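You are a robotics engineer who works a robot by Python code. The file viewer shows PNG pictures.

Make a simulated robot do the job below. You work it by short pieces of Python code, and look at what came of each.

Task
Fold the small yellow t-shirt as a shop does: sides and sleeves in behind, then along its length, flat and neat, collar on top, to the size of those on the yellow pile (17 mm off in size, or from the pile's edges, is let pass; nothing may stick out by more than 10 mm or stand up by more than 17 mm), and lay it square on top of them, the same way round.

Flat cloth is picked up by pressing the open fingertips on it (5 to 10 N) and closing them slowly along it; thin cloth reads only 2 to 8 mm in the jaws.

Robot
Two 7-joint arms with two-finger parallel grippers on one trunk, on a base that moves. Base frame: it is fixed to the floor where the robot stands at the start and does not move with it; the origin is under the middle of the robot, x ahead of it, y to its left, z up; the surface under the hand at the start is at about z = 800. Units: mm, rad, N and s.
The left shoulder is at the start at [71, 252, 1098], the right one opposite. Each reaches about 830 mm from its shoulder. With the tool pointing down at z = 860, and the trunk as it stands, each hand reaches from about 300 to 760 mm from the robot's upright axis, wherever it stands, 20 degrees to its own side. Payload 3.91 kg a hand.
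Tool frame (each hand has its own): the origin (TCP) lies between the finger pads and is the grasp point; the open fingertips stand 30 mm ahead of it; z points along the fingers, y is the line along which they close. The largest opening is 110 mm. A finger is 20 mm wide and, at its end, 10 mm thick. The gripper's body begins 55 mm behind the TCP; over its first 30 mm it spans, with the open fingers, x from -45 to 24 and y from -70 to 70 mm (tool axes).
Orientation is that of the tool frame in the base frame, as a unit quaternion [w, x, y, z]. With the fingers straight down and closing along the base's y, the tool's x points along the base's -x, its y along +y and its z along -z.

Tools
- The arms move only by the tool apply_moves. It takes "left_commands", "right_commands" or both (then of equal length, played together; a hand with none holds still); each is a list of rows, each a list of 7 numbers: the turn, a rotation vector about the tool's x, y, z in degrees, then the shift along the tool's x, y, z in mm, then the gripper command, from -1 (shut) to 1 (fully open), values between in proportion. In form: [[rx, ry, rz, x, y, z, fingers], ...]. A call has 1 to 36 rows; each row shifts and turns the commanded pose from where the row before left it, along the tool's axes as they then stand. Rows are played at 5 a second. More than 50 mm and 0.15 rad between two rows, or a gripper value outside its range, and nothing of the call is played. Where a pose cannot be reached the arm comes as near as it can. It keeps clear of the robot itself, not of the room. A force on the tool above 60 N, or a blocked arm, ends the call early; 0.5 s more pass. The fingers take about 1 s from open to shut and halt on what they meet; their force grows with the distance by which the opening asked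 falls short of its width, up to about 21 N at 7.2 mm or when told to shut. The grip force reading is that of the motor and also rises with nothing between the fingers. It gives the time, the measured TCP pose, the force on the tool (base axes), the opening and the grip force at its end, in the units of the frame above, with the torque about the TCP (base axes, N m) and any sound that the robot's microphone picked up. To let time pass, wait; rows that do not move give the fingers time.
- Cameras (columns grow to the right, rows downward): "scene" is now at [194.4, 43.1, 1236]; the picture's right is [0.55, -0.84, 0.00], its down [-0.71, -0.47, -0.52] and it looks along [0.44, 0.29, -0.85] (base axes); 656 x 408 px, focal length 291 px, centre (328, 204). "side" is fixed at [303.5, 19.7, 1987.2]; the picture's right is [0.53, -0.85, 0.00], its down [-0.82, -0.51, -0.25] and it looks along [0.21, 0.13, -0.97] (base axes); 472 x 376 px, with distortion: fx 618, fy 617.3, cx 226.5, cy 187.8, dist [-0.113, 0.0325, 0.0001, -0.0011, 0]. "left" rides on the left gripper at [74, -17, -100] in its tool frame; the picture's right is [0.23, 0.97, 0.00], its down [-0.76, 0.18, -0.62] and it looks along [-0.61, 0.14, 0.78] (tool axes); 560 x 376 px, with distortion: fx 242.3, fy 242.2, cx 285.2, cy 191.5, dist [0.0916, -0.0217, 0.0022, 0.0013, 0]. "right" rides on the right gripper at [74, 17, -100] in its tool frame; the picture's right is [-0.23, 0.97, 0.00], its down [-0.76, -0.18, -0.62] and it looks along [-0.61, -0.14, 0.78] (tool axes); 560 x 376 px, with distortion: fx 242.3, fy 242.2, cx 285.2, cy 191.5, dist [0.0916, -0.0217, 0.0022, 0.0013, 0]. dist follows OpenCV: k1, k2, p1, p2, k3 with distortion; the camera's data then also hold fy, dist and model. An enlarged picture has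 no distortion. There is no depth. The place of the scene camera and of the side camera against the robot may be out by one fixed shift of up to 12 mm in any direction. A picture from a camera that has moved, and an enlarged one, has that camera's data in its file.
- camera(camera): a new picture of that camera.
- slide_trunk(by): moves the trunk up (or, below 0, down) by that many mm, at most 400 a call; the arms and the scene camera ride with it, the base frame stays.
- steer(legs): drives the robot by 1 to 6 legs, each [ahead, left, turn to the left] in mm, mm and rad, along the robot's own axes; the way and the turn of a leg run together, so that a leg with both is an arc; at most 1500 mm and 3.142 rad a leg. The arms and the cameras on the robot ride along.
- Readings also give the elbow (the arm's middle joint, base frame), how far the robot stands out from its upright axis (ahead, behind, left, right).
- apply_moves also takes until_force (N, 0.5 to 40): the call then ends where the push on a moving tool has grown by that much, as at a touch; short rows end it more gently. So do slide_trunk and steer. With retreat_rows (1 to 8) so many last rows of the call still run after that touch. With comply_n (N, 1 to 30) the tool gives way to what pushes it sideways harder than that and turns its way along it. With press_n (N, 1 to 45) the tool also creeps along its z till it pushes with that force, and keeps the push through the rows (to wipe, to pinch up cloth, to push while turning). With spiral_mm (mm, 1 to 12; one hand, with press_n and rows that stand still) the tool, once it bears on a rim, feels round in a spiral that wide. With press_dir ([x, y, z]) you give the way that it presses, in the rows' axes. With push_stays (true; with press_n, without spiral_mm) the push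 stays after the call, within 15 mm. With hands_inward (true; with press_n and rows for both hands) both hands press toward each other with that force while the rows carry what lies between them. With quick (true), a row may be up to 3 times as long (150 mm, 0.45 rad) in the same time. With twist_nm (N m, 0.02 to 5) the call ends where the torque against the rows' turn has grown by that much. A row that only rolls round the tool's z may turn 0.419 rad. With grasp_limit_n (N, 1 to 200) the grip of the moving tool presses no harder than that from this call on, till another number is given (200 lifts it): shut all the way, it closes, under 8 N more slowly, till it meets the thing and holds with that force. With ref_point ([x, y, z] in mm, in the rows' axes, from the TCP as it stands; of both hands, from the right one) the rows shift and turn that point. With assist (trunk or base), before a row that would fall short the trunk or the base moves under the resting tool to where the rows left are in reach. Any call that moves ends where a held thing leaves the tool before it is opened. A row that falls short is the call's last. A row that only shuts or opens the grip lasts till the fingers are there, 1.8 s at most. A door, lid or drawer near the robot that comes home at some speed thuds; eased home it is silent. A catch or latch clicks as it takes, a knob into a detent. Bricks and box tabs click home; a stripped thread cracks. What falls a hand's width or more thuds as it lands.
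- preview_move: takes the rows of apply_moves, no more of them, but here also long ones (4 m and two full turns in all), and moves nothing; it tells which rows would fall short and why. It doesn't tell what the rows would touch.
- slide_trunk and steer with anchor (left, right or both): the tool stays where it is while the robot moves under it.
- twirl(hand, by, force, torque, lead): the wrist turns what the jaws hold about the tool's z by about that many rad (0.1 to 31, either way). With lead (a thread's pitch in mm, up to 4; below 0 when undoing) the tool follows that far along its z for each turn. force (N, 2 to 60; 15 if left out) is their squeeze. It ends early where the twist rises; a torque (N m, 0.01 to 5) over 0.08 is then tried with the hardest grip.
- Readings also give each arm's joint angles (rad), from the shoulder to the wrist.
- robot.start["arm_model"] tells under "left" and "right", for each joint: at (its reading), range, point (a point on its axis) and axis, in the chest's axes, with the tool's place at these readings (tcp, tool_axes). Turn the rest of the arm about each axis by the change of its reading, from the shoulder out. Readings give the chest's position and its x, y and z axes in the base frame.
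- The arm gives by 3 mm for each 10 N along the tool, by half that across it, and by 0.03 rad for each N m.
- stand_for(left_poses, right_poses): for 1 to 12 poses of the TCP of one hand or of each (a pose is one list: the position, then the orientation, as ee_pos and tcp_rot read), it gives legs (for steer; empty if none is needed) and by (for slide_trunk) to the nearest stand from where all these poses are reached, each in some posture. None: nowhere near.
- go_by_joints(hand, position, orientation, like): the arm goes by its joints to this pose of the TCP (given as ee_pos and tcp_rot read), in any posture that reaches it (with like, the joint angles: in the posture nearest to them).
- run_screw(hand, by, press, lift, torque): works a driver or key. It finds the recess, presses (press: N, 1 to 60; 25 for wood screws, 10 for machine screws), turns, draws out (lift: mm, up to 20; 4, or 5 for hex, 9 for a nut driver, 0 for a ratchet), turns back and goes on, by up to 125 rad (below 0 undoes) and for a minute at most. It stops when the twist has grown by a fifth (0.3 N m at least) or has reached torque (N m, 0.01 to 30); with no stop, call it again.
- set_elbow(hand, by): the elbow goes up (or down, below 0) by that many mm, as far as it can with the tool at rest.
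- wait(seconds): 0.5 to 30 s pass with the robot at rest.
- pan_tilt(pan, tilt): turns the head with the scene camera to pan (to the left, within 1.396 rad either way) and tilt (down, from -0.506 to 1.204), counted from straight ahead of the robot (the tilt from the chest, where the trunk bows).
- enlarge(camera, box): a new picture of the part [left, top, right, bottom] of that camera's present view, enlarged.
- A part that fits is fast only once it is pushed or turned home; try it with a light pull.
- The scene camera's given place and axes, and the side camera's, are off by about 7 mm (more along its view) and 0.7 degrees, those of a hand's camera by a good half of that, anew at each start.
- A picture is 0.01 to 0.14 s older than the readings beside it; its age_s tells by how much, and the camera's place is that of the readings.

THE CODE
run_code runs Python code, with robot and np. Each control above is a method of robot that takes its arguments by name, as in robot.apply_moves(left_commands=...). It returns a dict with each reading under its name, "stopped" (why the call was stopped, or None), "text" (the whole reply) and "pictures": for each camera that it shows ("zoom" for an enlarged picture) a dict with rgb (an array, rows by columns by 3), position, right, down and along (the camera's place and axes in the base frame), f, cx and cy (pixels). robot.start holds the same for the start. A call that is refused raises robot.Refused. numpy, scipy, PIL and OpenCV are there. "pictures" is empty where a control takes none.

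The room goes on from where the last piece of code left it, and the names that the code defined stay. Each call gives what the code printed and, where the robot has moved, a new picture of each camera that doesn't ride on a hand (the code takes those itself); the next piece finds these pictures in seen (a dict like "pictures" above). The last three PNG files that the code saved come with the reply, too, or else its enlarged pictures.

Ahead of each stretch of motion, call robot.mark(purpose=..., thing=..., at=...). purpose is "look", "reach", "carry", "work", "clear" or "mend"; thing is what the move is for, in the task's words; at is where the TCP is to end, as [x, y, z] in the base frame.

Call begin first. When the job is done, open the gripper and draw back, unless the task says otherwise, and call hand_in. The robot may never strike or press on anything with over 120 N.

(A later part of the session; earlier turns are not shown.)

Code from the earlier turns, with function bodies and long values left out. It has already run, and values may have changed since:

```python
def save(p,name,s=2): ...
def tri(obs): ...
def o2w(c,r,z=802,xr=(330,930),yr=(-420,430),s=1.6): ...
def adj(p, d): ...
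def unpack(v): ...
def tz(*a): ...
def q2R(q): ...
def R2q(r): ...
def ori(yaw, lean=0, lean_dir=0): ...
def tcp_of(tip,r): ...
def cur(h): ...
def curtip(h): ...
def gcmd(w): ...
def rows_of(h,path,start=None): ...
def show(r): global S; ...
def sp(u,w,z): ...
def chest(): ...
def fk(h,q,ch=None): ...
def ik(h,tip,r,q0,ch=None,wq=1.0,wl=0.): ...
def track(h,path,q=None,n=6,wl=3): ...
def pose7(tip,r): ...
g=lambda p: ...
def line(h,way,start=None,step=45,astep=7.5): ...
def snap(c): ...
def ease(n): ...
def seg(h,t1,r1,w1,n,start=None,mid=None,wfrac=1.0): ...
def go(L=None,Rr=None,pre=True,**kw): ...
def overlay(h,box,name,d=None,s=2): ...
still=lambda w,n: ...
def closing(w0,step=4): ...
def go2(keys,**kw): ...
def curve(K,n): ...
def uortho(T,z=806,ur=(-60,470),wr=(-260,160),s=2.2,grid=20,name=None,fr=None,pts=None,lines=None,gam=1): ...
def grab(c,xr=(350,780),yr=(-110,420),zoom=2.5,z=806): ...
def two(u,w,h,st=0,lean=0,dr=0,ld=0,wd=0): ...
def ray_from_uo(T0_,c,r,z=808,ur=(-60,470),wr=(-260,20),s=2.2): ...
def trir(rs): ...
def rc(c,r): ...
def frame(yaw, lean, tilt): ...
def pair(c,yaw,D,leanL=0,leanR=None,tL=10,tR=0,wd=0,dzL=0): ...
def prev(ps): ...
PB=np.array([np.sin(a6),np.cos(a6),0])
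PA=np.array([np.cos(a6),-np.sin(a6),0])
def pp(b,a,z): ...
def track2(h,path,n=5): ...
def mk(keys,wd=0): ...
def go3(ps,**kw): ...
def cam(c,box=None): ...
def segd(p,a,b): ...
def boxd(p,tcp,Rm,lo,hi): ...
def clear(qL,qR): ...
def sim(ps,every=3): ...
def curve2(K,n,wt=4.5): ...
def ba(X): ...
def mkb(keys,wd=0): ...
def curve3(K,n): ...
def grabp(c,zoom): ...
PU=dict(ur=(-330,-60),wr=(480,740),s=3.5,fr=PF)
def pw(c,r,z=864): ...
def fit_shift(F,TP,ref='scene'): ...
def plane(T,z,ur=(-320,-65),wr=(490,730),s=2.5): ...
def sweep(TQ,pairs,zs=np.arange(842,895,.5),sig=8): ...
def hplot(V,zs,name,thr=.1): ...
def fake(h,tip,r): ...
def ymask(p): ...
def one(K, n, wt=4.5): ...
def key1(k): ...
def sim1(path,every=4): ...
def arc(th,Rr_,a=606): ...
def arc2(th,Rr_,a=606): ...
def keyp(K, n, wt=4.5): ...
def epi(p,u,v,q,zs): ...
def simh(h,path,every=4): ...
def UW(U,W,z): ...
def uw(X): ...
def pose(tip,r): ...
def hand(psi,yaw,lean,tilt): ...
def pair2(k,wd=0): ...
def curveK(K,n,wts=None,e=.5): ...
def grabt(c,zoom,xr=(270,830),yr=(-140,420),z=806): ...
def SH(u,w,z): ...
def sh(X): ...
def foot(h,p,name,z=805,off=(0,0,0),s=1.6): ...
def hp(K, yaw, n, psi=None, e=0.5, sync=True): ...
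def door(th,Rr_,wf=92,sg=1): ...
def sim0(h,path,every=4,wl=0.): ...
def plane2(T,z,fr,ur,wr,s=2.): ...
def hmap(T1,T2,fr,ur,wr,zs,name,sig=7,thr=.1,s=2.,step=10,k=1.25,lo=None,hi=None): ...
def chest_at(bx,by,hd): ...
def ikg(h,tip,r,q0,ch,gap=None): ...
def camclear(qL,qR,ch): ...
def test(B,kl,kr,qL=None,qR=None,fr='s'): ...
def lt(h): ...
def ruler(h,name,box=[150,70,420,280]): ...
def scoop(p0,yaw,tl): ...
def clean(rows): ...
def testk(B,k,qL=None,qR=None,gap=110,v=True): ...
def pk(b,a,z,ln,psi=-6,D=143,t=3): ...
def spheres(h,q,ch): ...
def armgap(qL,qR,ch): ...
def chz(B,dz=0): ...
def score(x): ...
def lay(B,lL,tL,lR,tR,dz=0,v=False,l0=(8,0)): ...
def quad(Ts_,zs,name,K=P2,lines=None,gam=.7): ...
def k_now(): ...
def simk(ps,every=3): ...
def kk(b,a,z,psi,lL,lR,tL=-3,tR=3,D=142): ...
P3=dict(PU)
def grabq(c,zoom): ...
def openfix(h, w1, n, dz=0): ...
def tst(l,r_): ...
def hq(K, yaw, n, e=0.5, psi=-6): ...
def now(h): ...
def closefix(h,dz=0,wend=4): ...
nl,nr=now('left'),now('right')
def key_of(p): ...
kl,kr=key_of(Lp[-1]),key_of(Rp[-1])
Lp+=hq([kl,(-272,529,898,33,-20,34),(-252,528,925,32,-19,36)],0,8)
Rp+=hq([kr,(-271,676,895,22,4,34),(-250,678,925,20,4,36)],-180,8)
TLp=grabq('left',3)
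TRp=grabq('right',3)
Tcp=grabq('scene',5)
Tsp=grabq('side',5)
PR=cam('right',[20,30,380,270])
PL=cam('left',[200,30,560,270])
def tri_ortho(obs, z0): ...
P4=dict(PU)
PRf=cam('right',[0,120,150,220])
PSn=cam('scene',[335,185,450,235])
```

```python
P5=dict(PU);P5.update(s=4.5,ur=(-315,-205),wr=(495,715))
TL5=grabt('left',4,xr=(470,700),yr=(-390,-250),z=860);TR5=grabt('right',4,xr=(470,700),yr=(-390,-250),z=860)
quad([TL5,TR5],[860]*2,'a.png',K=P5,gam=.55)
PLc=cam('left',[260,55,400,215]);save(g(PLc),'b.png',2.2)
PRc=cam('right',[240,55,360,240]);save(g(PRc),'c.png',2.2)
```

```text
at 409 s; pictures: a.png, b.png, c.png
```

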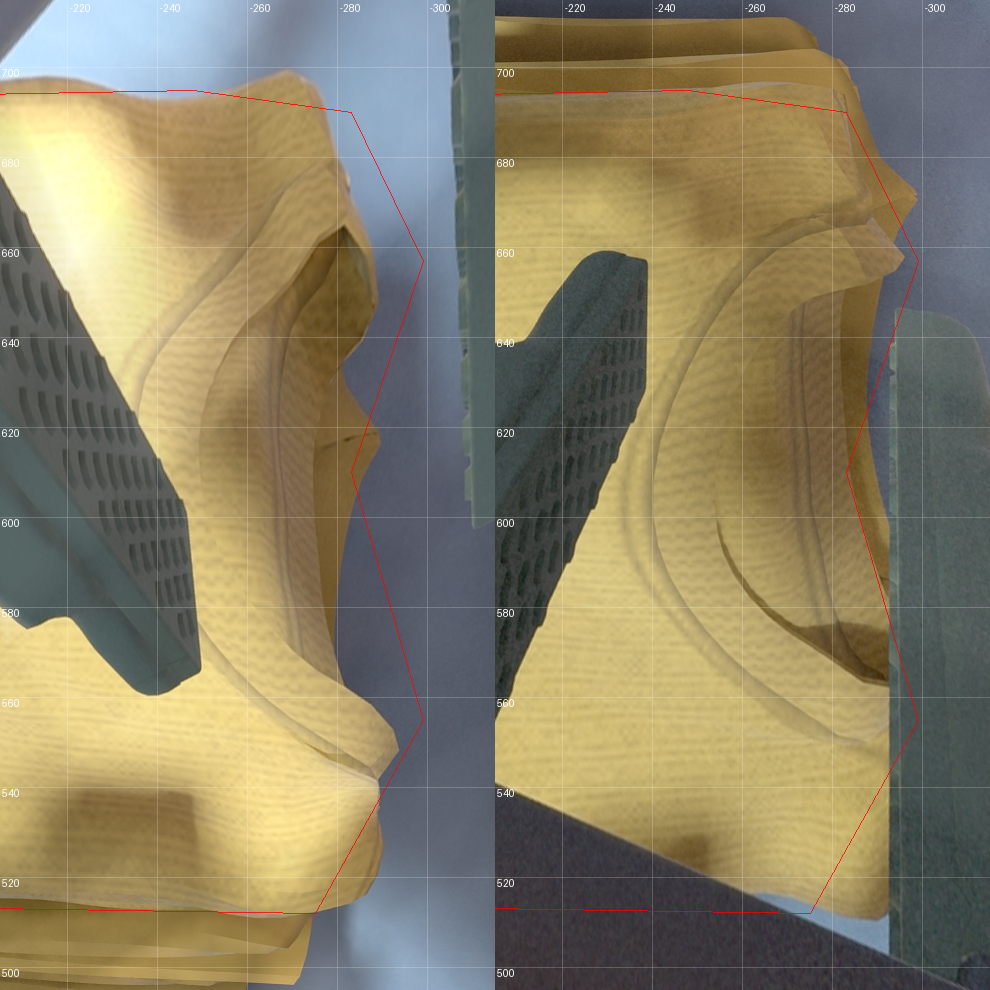

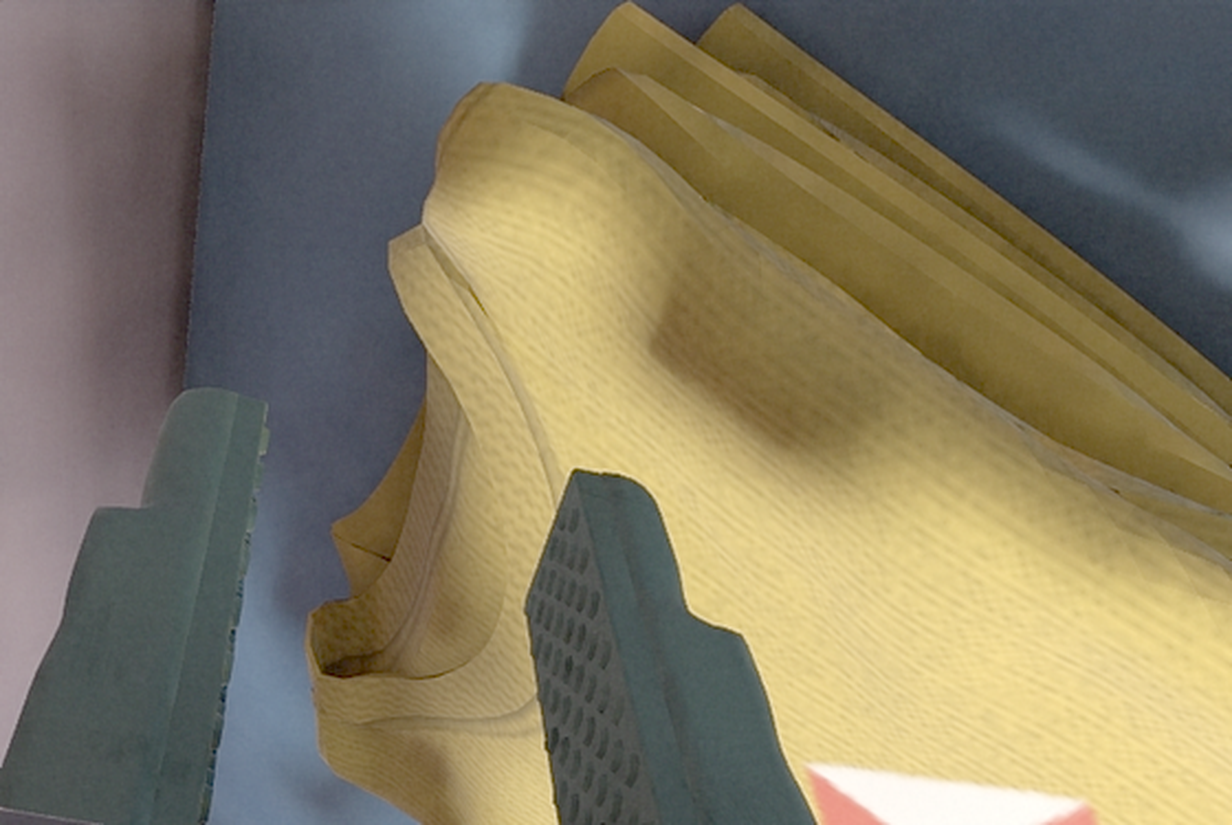

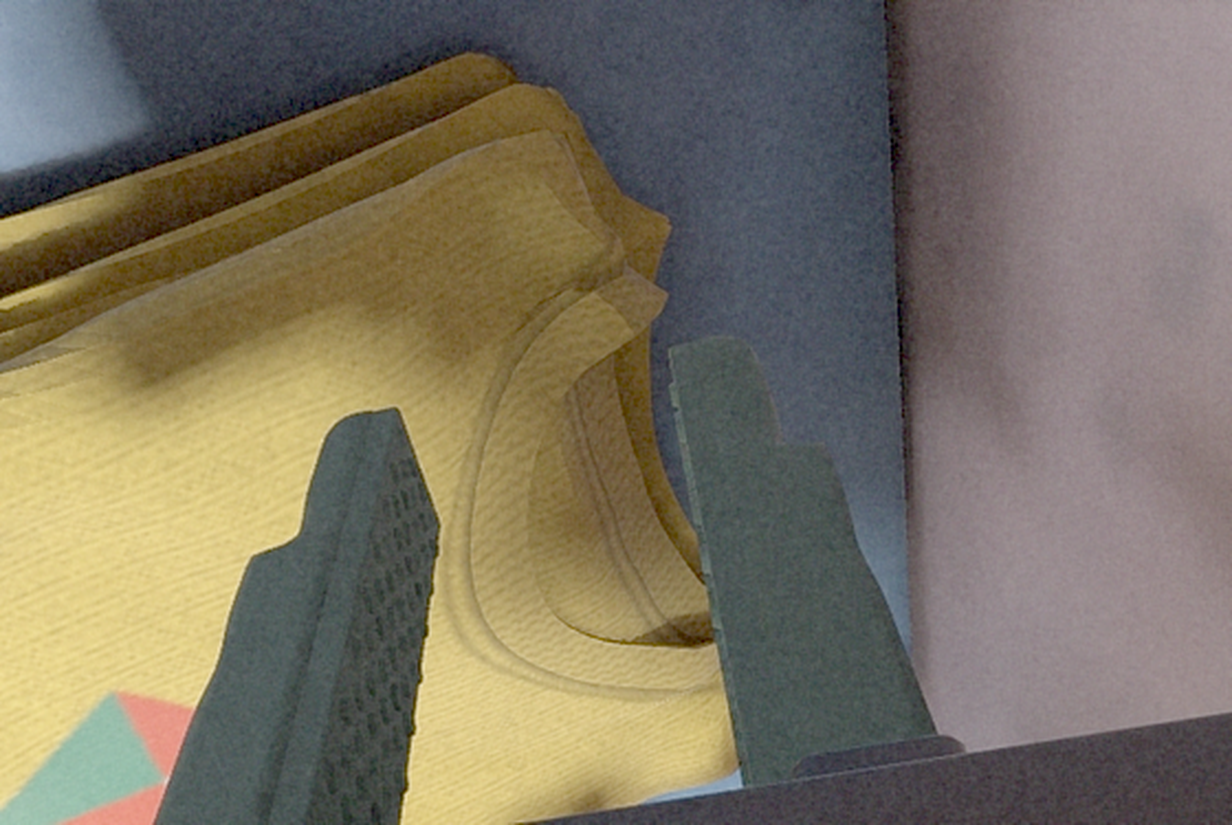

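```python
Lp=hq([now('left'),(-170,528,930,22,-12,22),(-95,530,912,10,-6,8)],0,12)
Rp=hq([now('right'),(-170,676,930,12,4,22),(-95,673,912,4,4,8)],-180,12)
simk(list(zip(Lp,Rp)),4)
robot.mark(purpose='reach',thing='folded small yellow t-shirt: the corners of its fold, to press them flat',at=[float(x) for x in tcp_of(pp(-92,530,860),Lp[-1][1])])
r=go(Lp,Rp)
TLp=grabq('left',3);TRp=grabq('right',3);Tcp=grabq('scene',5);Tsp=grabq('side',5)
quad([TLp,TRp,Tcp,Tsp],[860]*4,'a.png',K=P3,gam=.6)
PR=cam('right',[120,0,480,240]);save(g(PR),'b.png',1.8)
PL=cam('left',[80,0,440,240]);save(g(PL),'c.png',1.8)
print([ba(T[0]['position']) for T in(TLp,TRp,Tcp,Tsp)])
```

```text
3 [-202.2  602.2  929.6] e 0.0 0.0 arm 32 wall 49 (10, 6) [ 1.41 -0.09 -1.59  1.42  0.9  -1.13  1.84] [ 1.65  0.19 -1.79  0.9  -1.68  1.53  0.58]
7 [-138.7  601.8  926.4] e 0.0 0.0 arm 18 wall 72 (10, 6) [ 1.45  0.02 -1.58  1.51  1.07 -1.26  1.73] [ 1.63  0.12 -1.75  0.88 -1.62  1.5   0.62]
11 [-95.  601.5 912. ] e 0.0 0.0 arm 4 wall 92 (10, 7) [ 1.46  0.07 -1.6   1.52  1.17 -1.34  1.66] [ 1.6   0.06 -1.72  0.84 -1.59  1.45  0.63]
t 412.0 stopped None
left tip [ 517.5 -149.7  913.2] F [0.2, 0.2, 0.1] w 8.9 gf 0.1 q [1.468, 0.066, -1.609, 1.518, 1.189, -1.335, 1.655] elbow [522.2, 197.0, 1158.0]
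right tip [ 659.4 -164.9  912.2] F [0.0, -0.4, 0.5] w 8.9 gf 0.0 q [1.585, 0.059, -1.689, 0.836, -1.62, 1.466, 0.627] elbow [400.1, -274.9, 1194.1]
[array([ -93.4,  445.8, 1035. ]), array([-104.9,  755.4, 1037. ]), array([  41.6,  234.2, 1408.8]), array([  55.5,  294.1, 1992.1])]
at 412 s; pictures: scene, side, a.png, b.png, c.png
```

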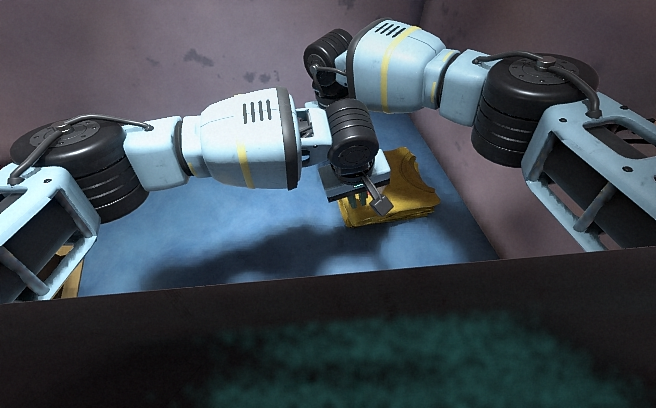

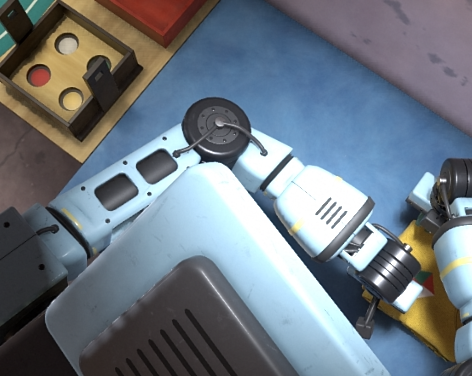

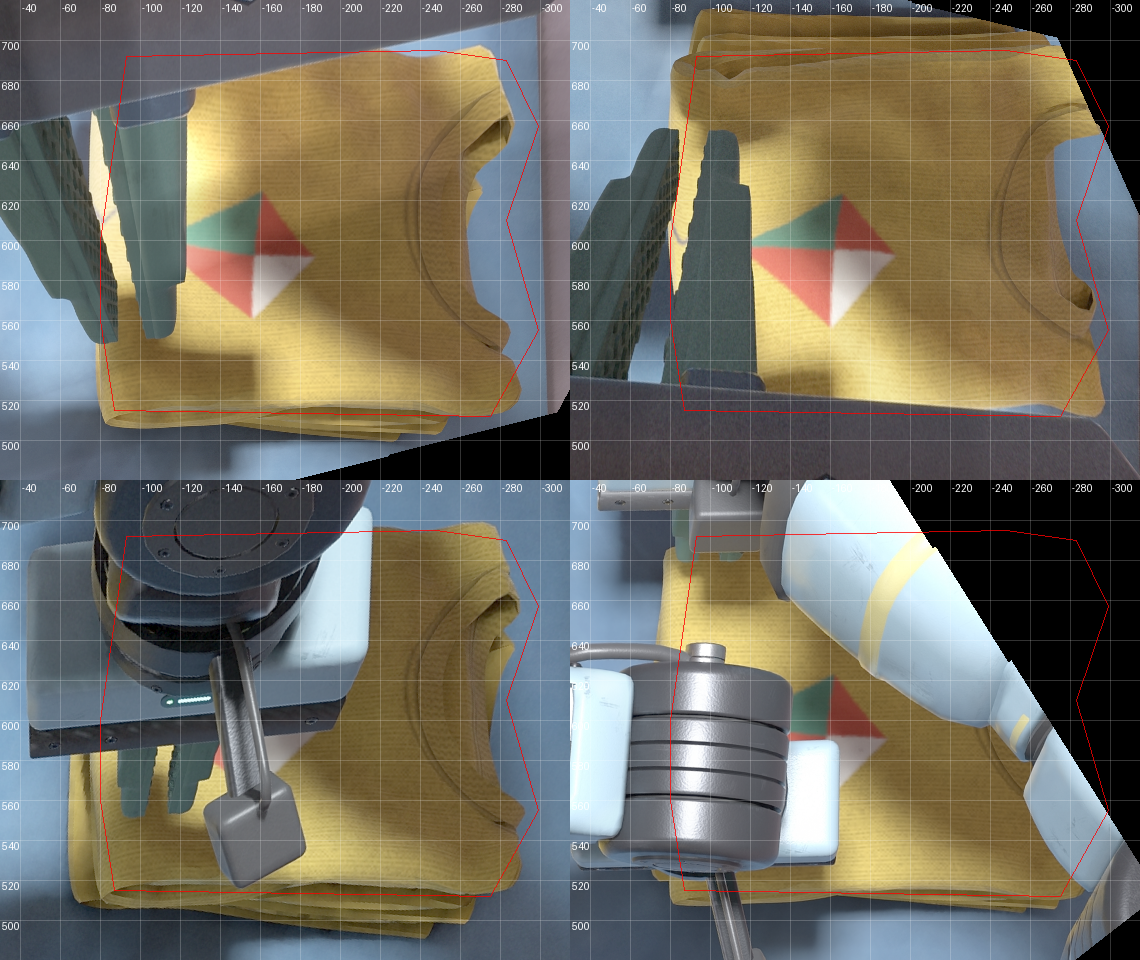

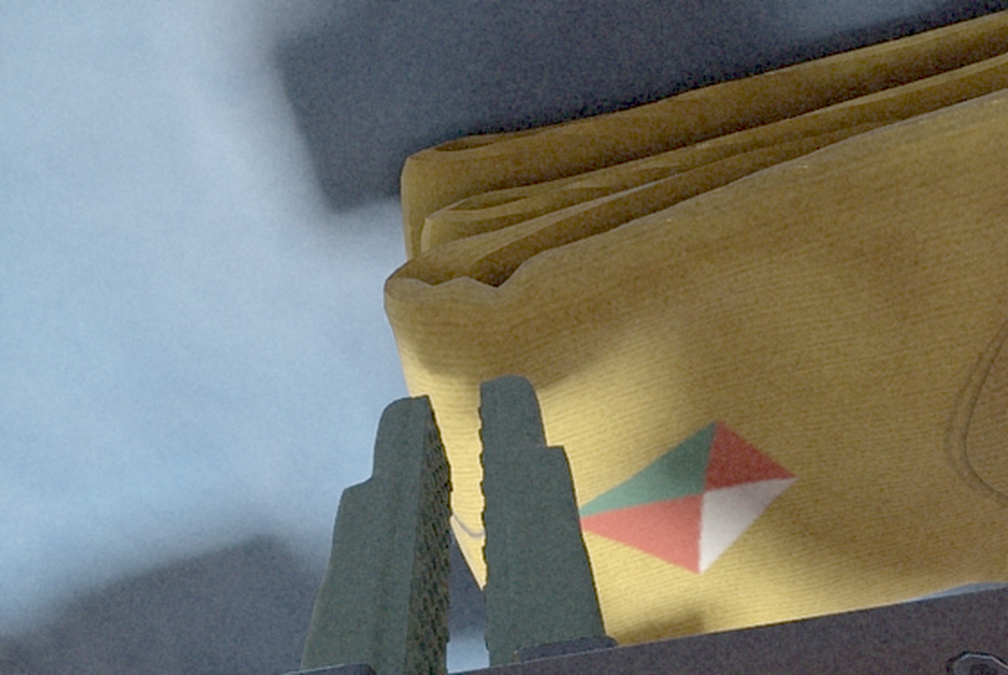

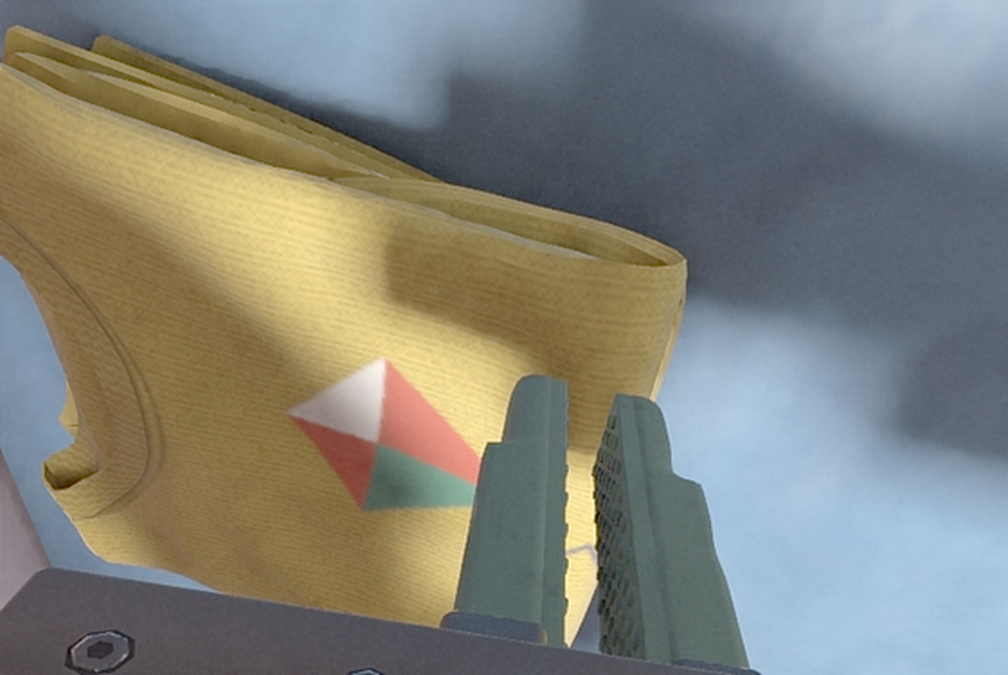

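```python
TL5=grabt('left',4,xr=(490,700),yr=(-370,-130),z=865);TR5=grabt('right',4,xr=(490,700),yr=(-370,-130),z=865)
P6=dict(PU);P6.update(s=4,ur=(-200,-65),wr=(540,705))
quad([TL5,TR5],[865]*2,'a.png',K=P6,gam=.55)
hmap(TL5,TR5,PU['fr'],(-305,-65),(505,705),np.arange(848,892,.5),'b.png',k=1.9,sig=12,thr=.03);
```

```text
at 412 s; pictures: t.png, a.png, b.png
```

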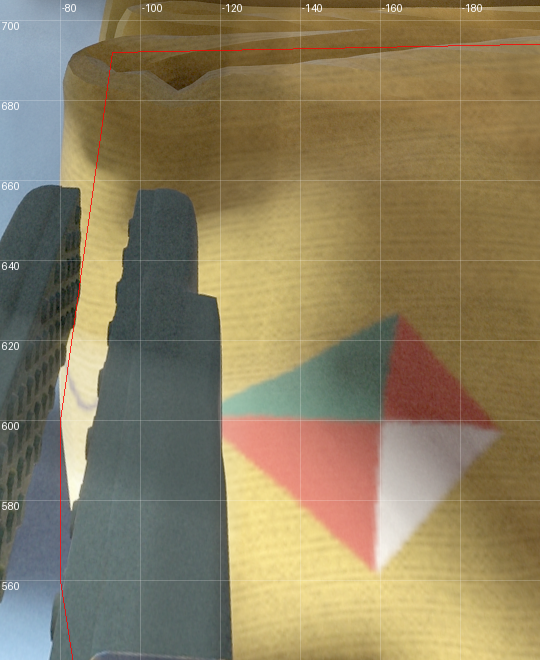

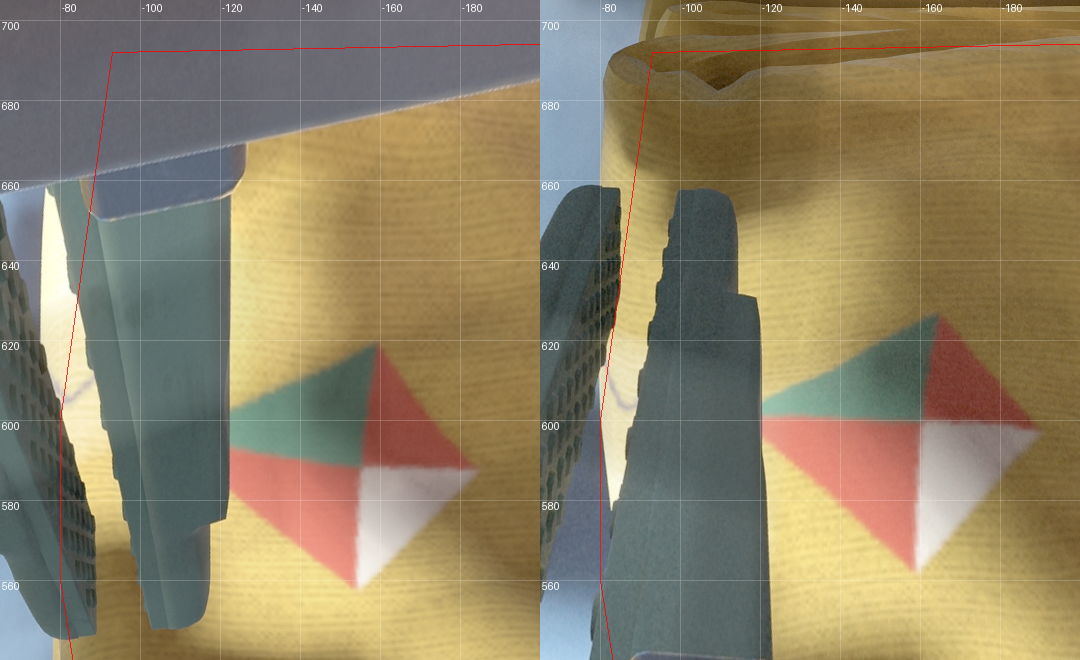

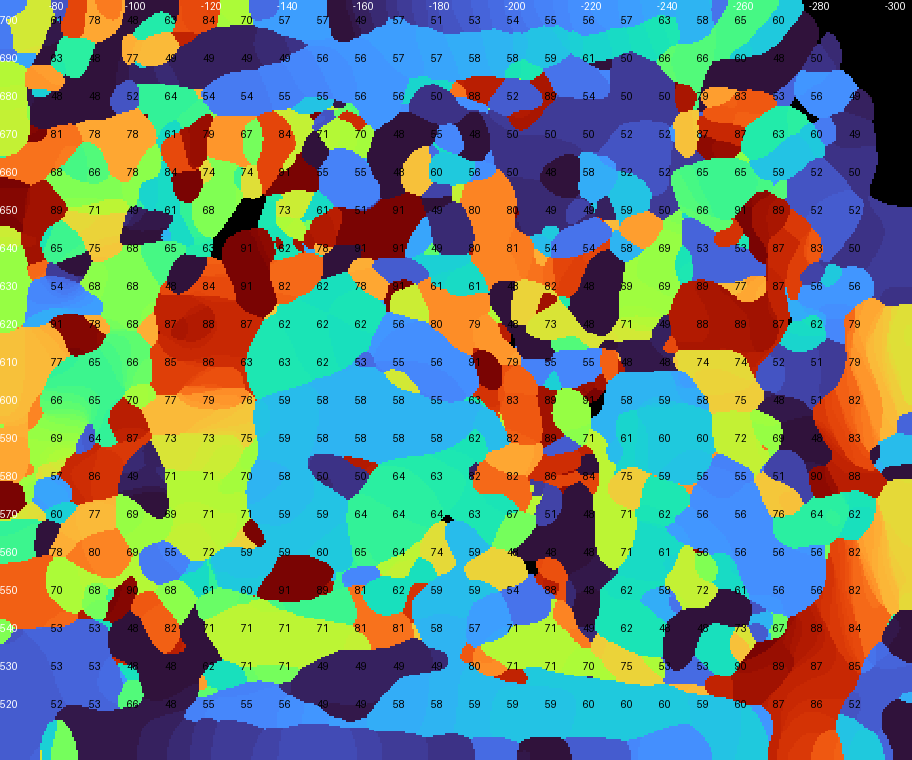

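```python
Lp=hq([now('left'),(-45,522,950,10,-5,40),(70,490,990,5,-3,80),(170,450,1005,0,0,100)],0,14)
Rp=hq([now('right'),(-100,672,895,3,3,8),(-101,671,880,2,2,8)],-180,14)
simk(list(zip(Lp,Rp)),5)
robot.mark(purpose='work',thing='folded small yellow t-shirt: press the far corner of its fold flat',at=[float(x) for x in tcp_of(pp(-101,671,853),Rp[-1][1])])
r=go(Lp,Rp)
PS0=cam('scene',[325,130,450,235]);save(g(PS0),'a.png',1.8)
Rp=hq([(-101,671,880,2,2,8),(-101,671,849,2,2,8)],-180,9,e=0)
r=go(None,Rp,until_force=9)
print(now('right'))
PR=cam('right',[150,40,450,240]);save(g(PR),'b.png',1.6)
PS=cam('scene',[325,130,450,235]);save(g(PS),'c.png',1.8)
```

```text
4 [-72.9 597.4 924.9] e 0.0 0.0 arm 27 wall 86 (14, 7) [ 1.52  0.22 -1.58  1.74  1.24 -1.39  1.7 ] [ 1.57  0.08 -1.7   0.85 -1.62  1.43  0.63]
9 [ -1.  575.7 941.4] e 0.0 0.0 arm 133 wall 80 (14, 7) [ 1.64  0.59 -1.58  2.18  1.41 -1.51  1.76] [ 1.55  0.1  -1.7   0.87 -1.63  1.39  0.63]
13 [ 34.5 560.5 942.5] e 0.0 0.0 arm 202 wall 78 (14, 7) [ 1.7   0.78 -1.62  2.35  1.49 -1.54  1.74] [ 1.54  0.1  -1.7   0.88 -1.64  1.37  0.64]
t 415.6 stopped None
left tip [ 464.7  121.7 1004.8] F [0.2, 0.1, 0.0] w 100.2 gf 0.1 q [1.611, 0.777, -1.52, 2.353, 1.47, -1.607, 1.74] elbow [518.0, 426.0, 1216.9]
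right tip [ 656.8 -170.8  880.1] F [0.1, 0.2, 0.1] w 7.8 gf 0.0 q [1.534, 0.103, -1.693, 0.874, -1.644, 1.375, 0.627] elbow [393.0, -288.0, 1175.9]
t 417.9 stopped None
left tip [ 464.3  121.7 1004.6] F [0.2, 0.3, 0.0] w 100.2 gf 0.1 q [1.609, 0.777, -1.522, 2.353, 1.47, -1.606, 1.74] elbow [518.0, 426.0, 1216.9]
right tip [ 657.1 -170.   852.6] F [0.3, -0.8, 8.4] w 7.8 gf 0.1 q [1.487, 0.073, -1.707, 0.81, -1.665, 1.328, 0.602] elbow [392.0, -277.2, 1161.1]
(np.float64(-100.4), np.float64(671.3), np.float64(852.6), np.float64(1.9307720018739212), np.float64(1.7330711298290784), 7.8)
at 418 s; pictures: scene, side, a.png, b.png, c.png
```

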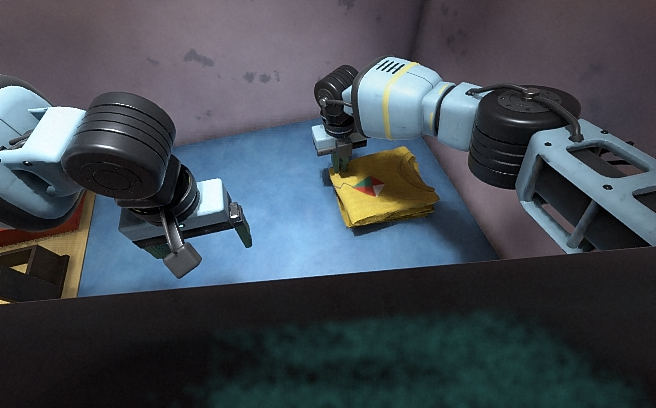

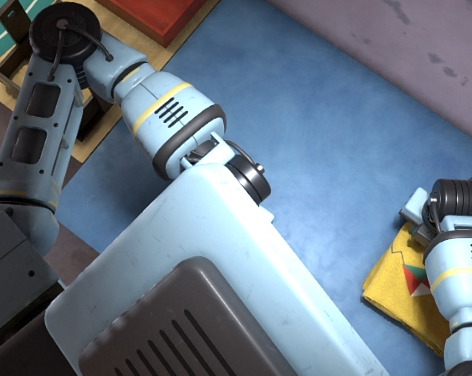

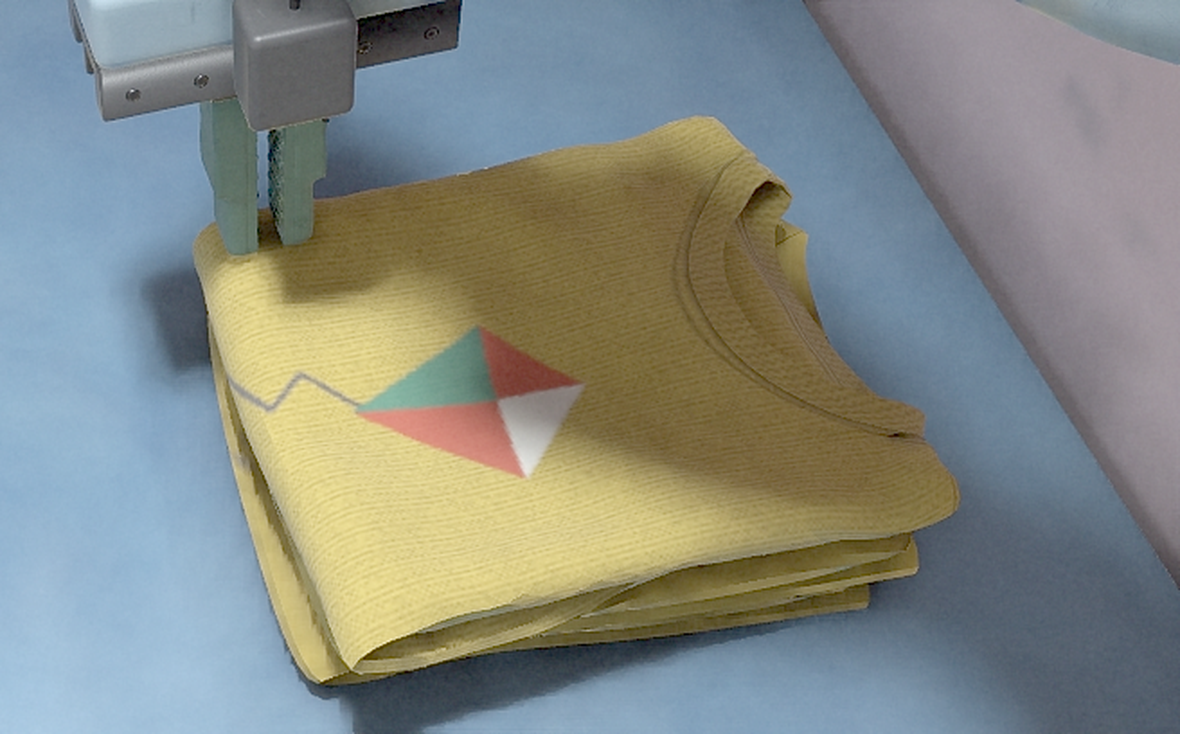

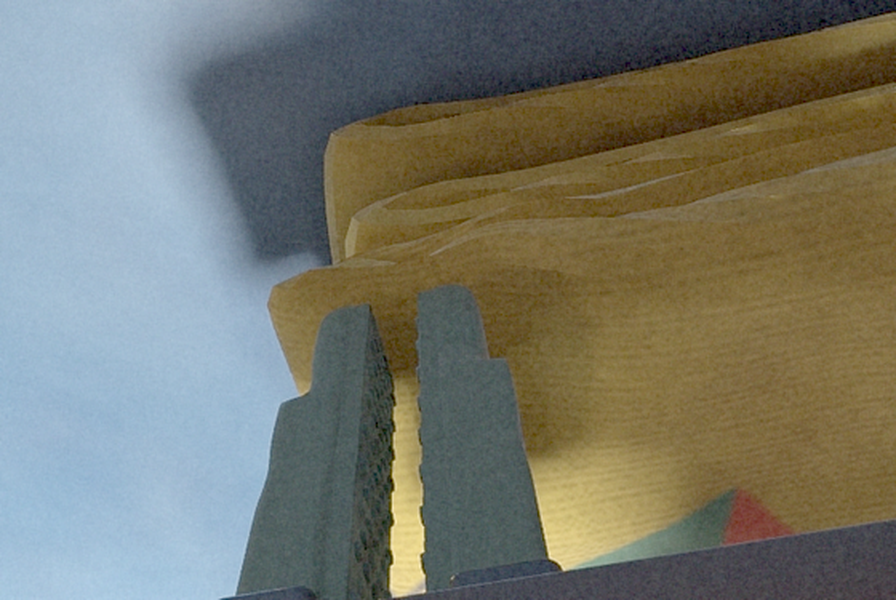

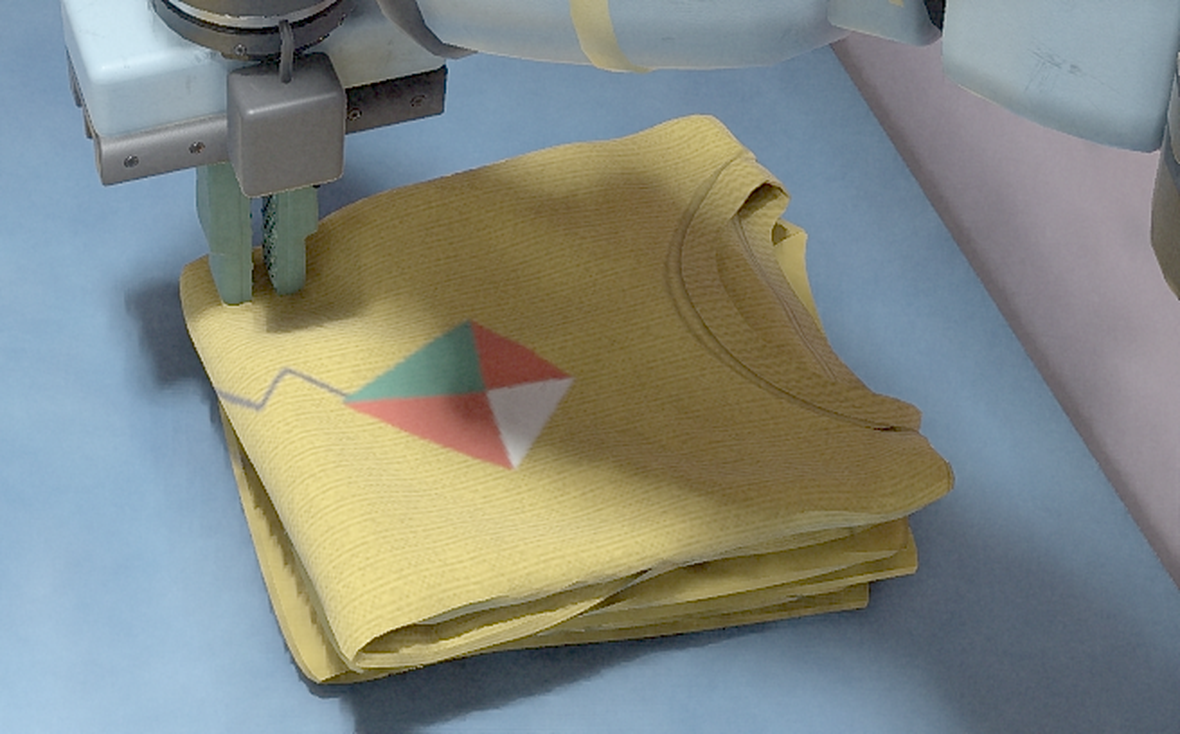

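```python
Rp=hq([now('right'),(-100,671,895,2,2,8),(-88,672,940,2,2,40)],-180,9)
robot.mark(purpose='clear',thing='folded small yellow t-shirt on the pile',at=[float(x) for x in tcp_of(Rp[-1][0],Rp[-1][1])])
r=go(None,Rp)
TRp=grabq('right',4);Tcp=grabq('scene',6);Tsp=grabq('side',5)
P7=dict(PU);P7.update(s=2.2,ur=(-315,-55),wr=(495,715))
quad([TRp,Tcp,Tsp],[860]*3,'a.png',K=P7,gam=.6)
PR=cam('right',[170,0,530,240]);save(g(PR),'b.png',1.8)
PS=cam('scene',[325,130,450,235]);save(g(PS),'c.png',1.8)
print([ba(T[0]['position']) for T in(TRp,Tcp,Tsp)])
```

```text
t 419.9 stopped None
left tip [ 464.8  121.6 1004.9] F [0.2, 0.0, -0.2] w 100.2 gf 0.0 q [1.611, 0.777, -1.52, 2.353, 1.47, -1.607, 1.74] elbow [518.0, 426.0, 1216.9]
right tip [ 659.4 -158.   936.8] F [-0.5, -0.1, 0.6] w 40.2 gf 0.1 q [1.621, 0.11, -1.665, 0.951, -1.618, 1.464, 0.695] elbow [398.1, -291.0, 1205.9]
[array([-102.4,  749.9, 1064. ]), array([  41.6,  234.4, 1408.6]), array([  55.5,  294.1, 1992.1])]
at 420 s; pictures: scene, side, a.png, b.png, c.png
```

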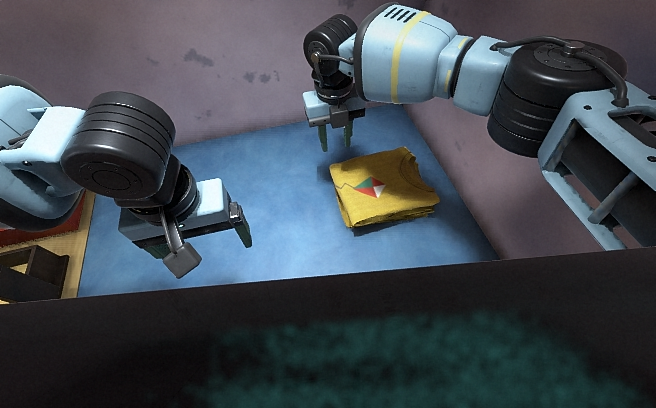

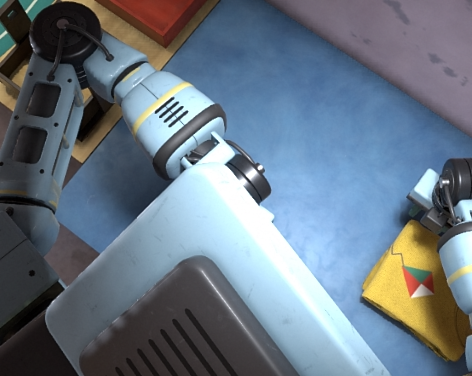

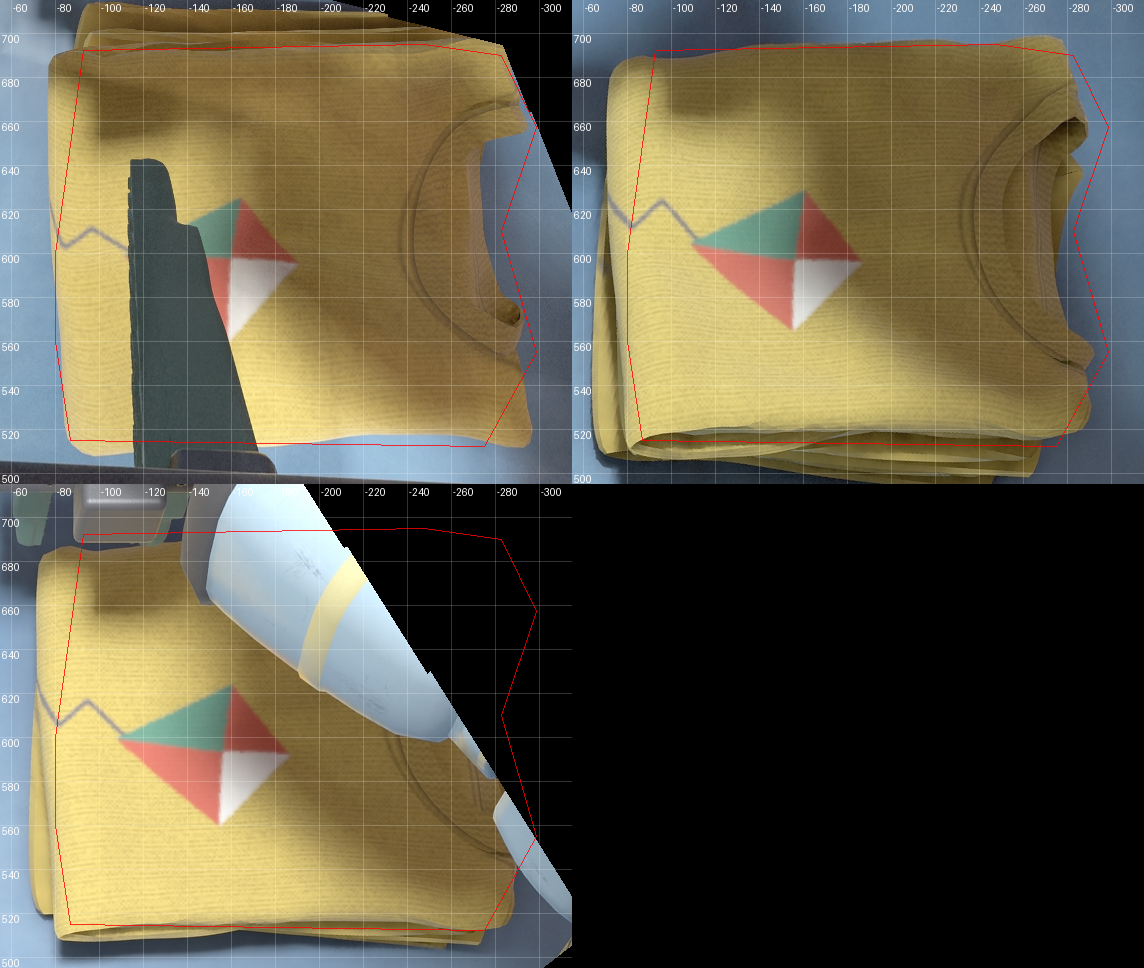

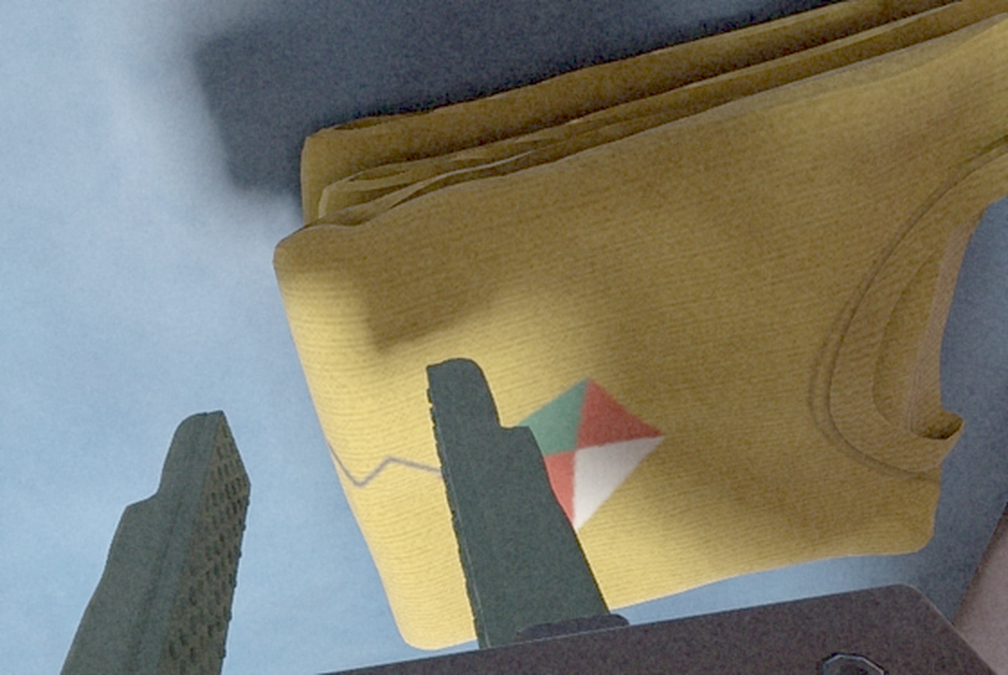

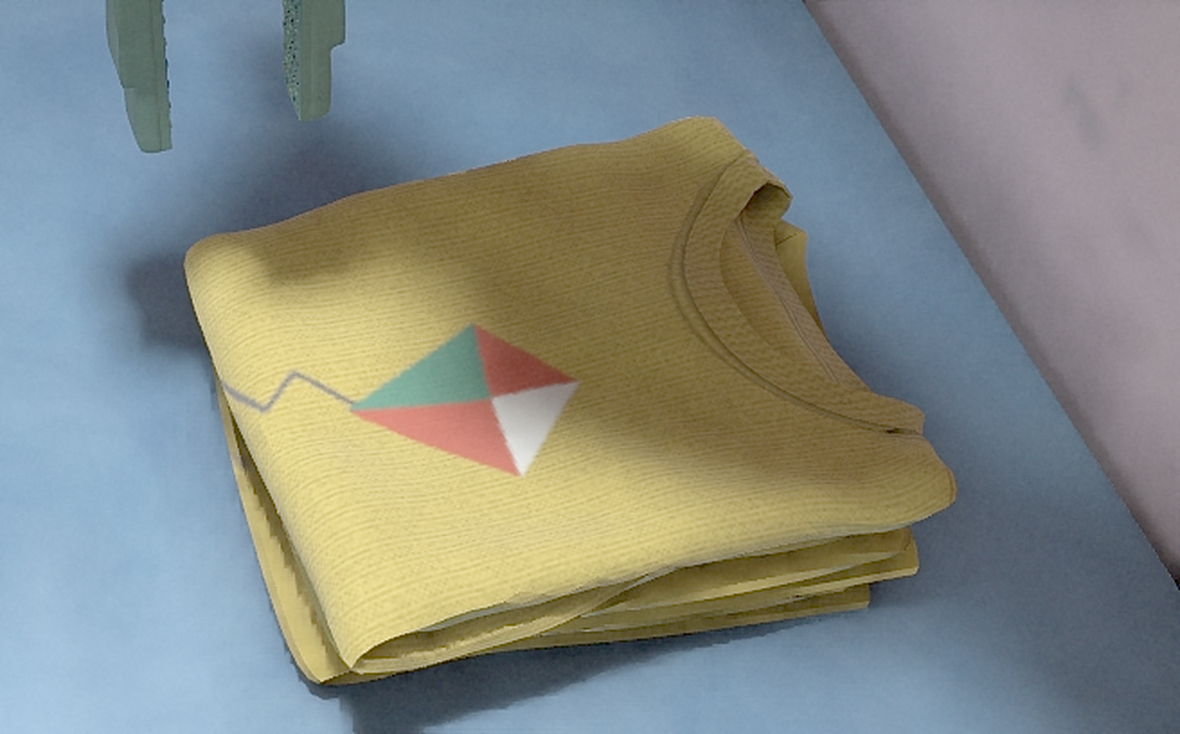

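```python
PLw=cam('left');save(g(PLw),'a.png',1.8)
PRc=cam('right',[245,40,345,130]);save(g(PRc),'b.png',2)
PSc=cam('scene',[322,150,392,200]);save(g(PSc),'c.png',1.8)
```

```text
at 420 s; pictures: a.png, b.png, c.png
```

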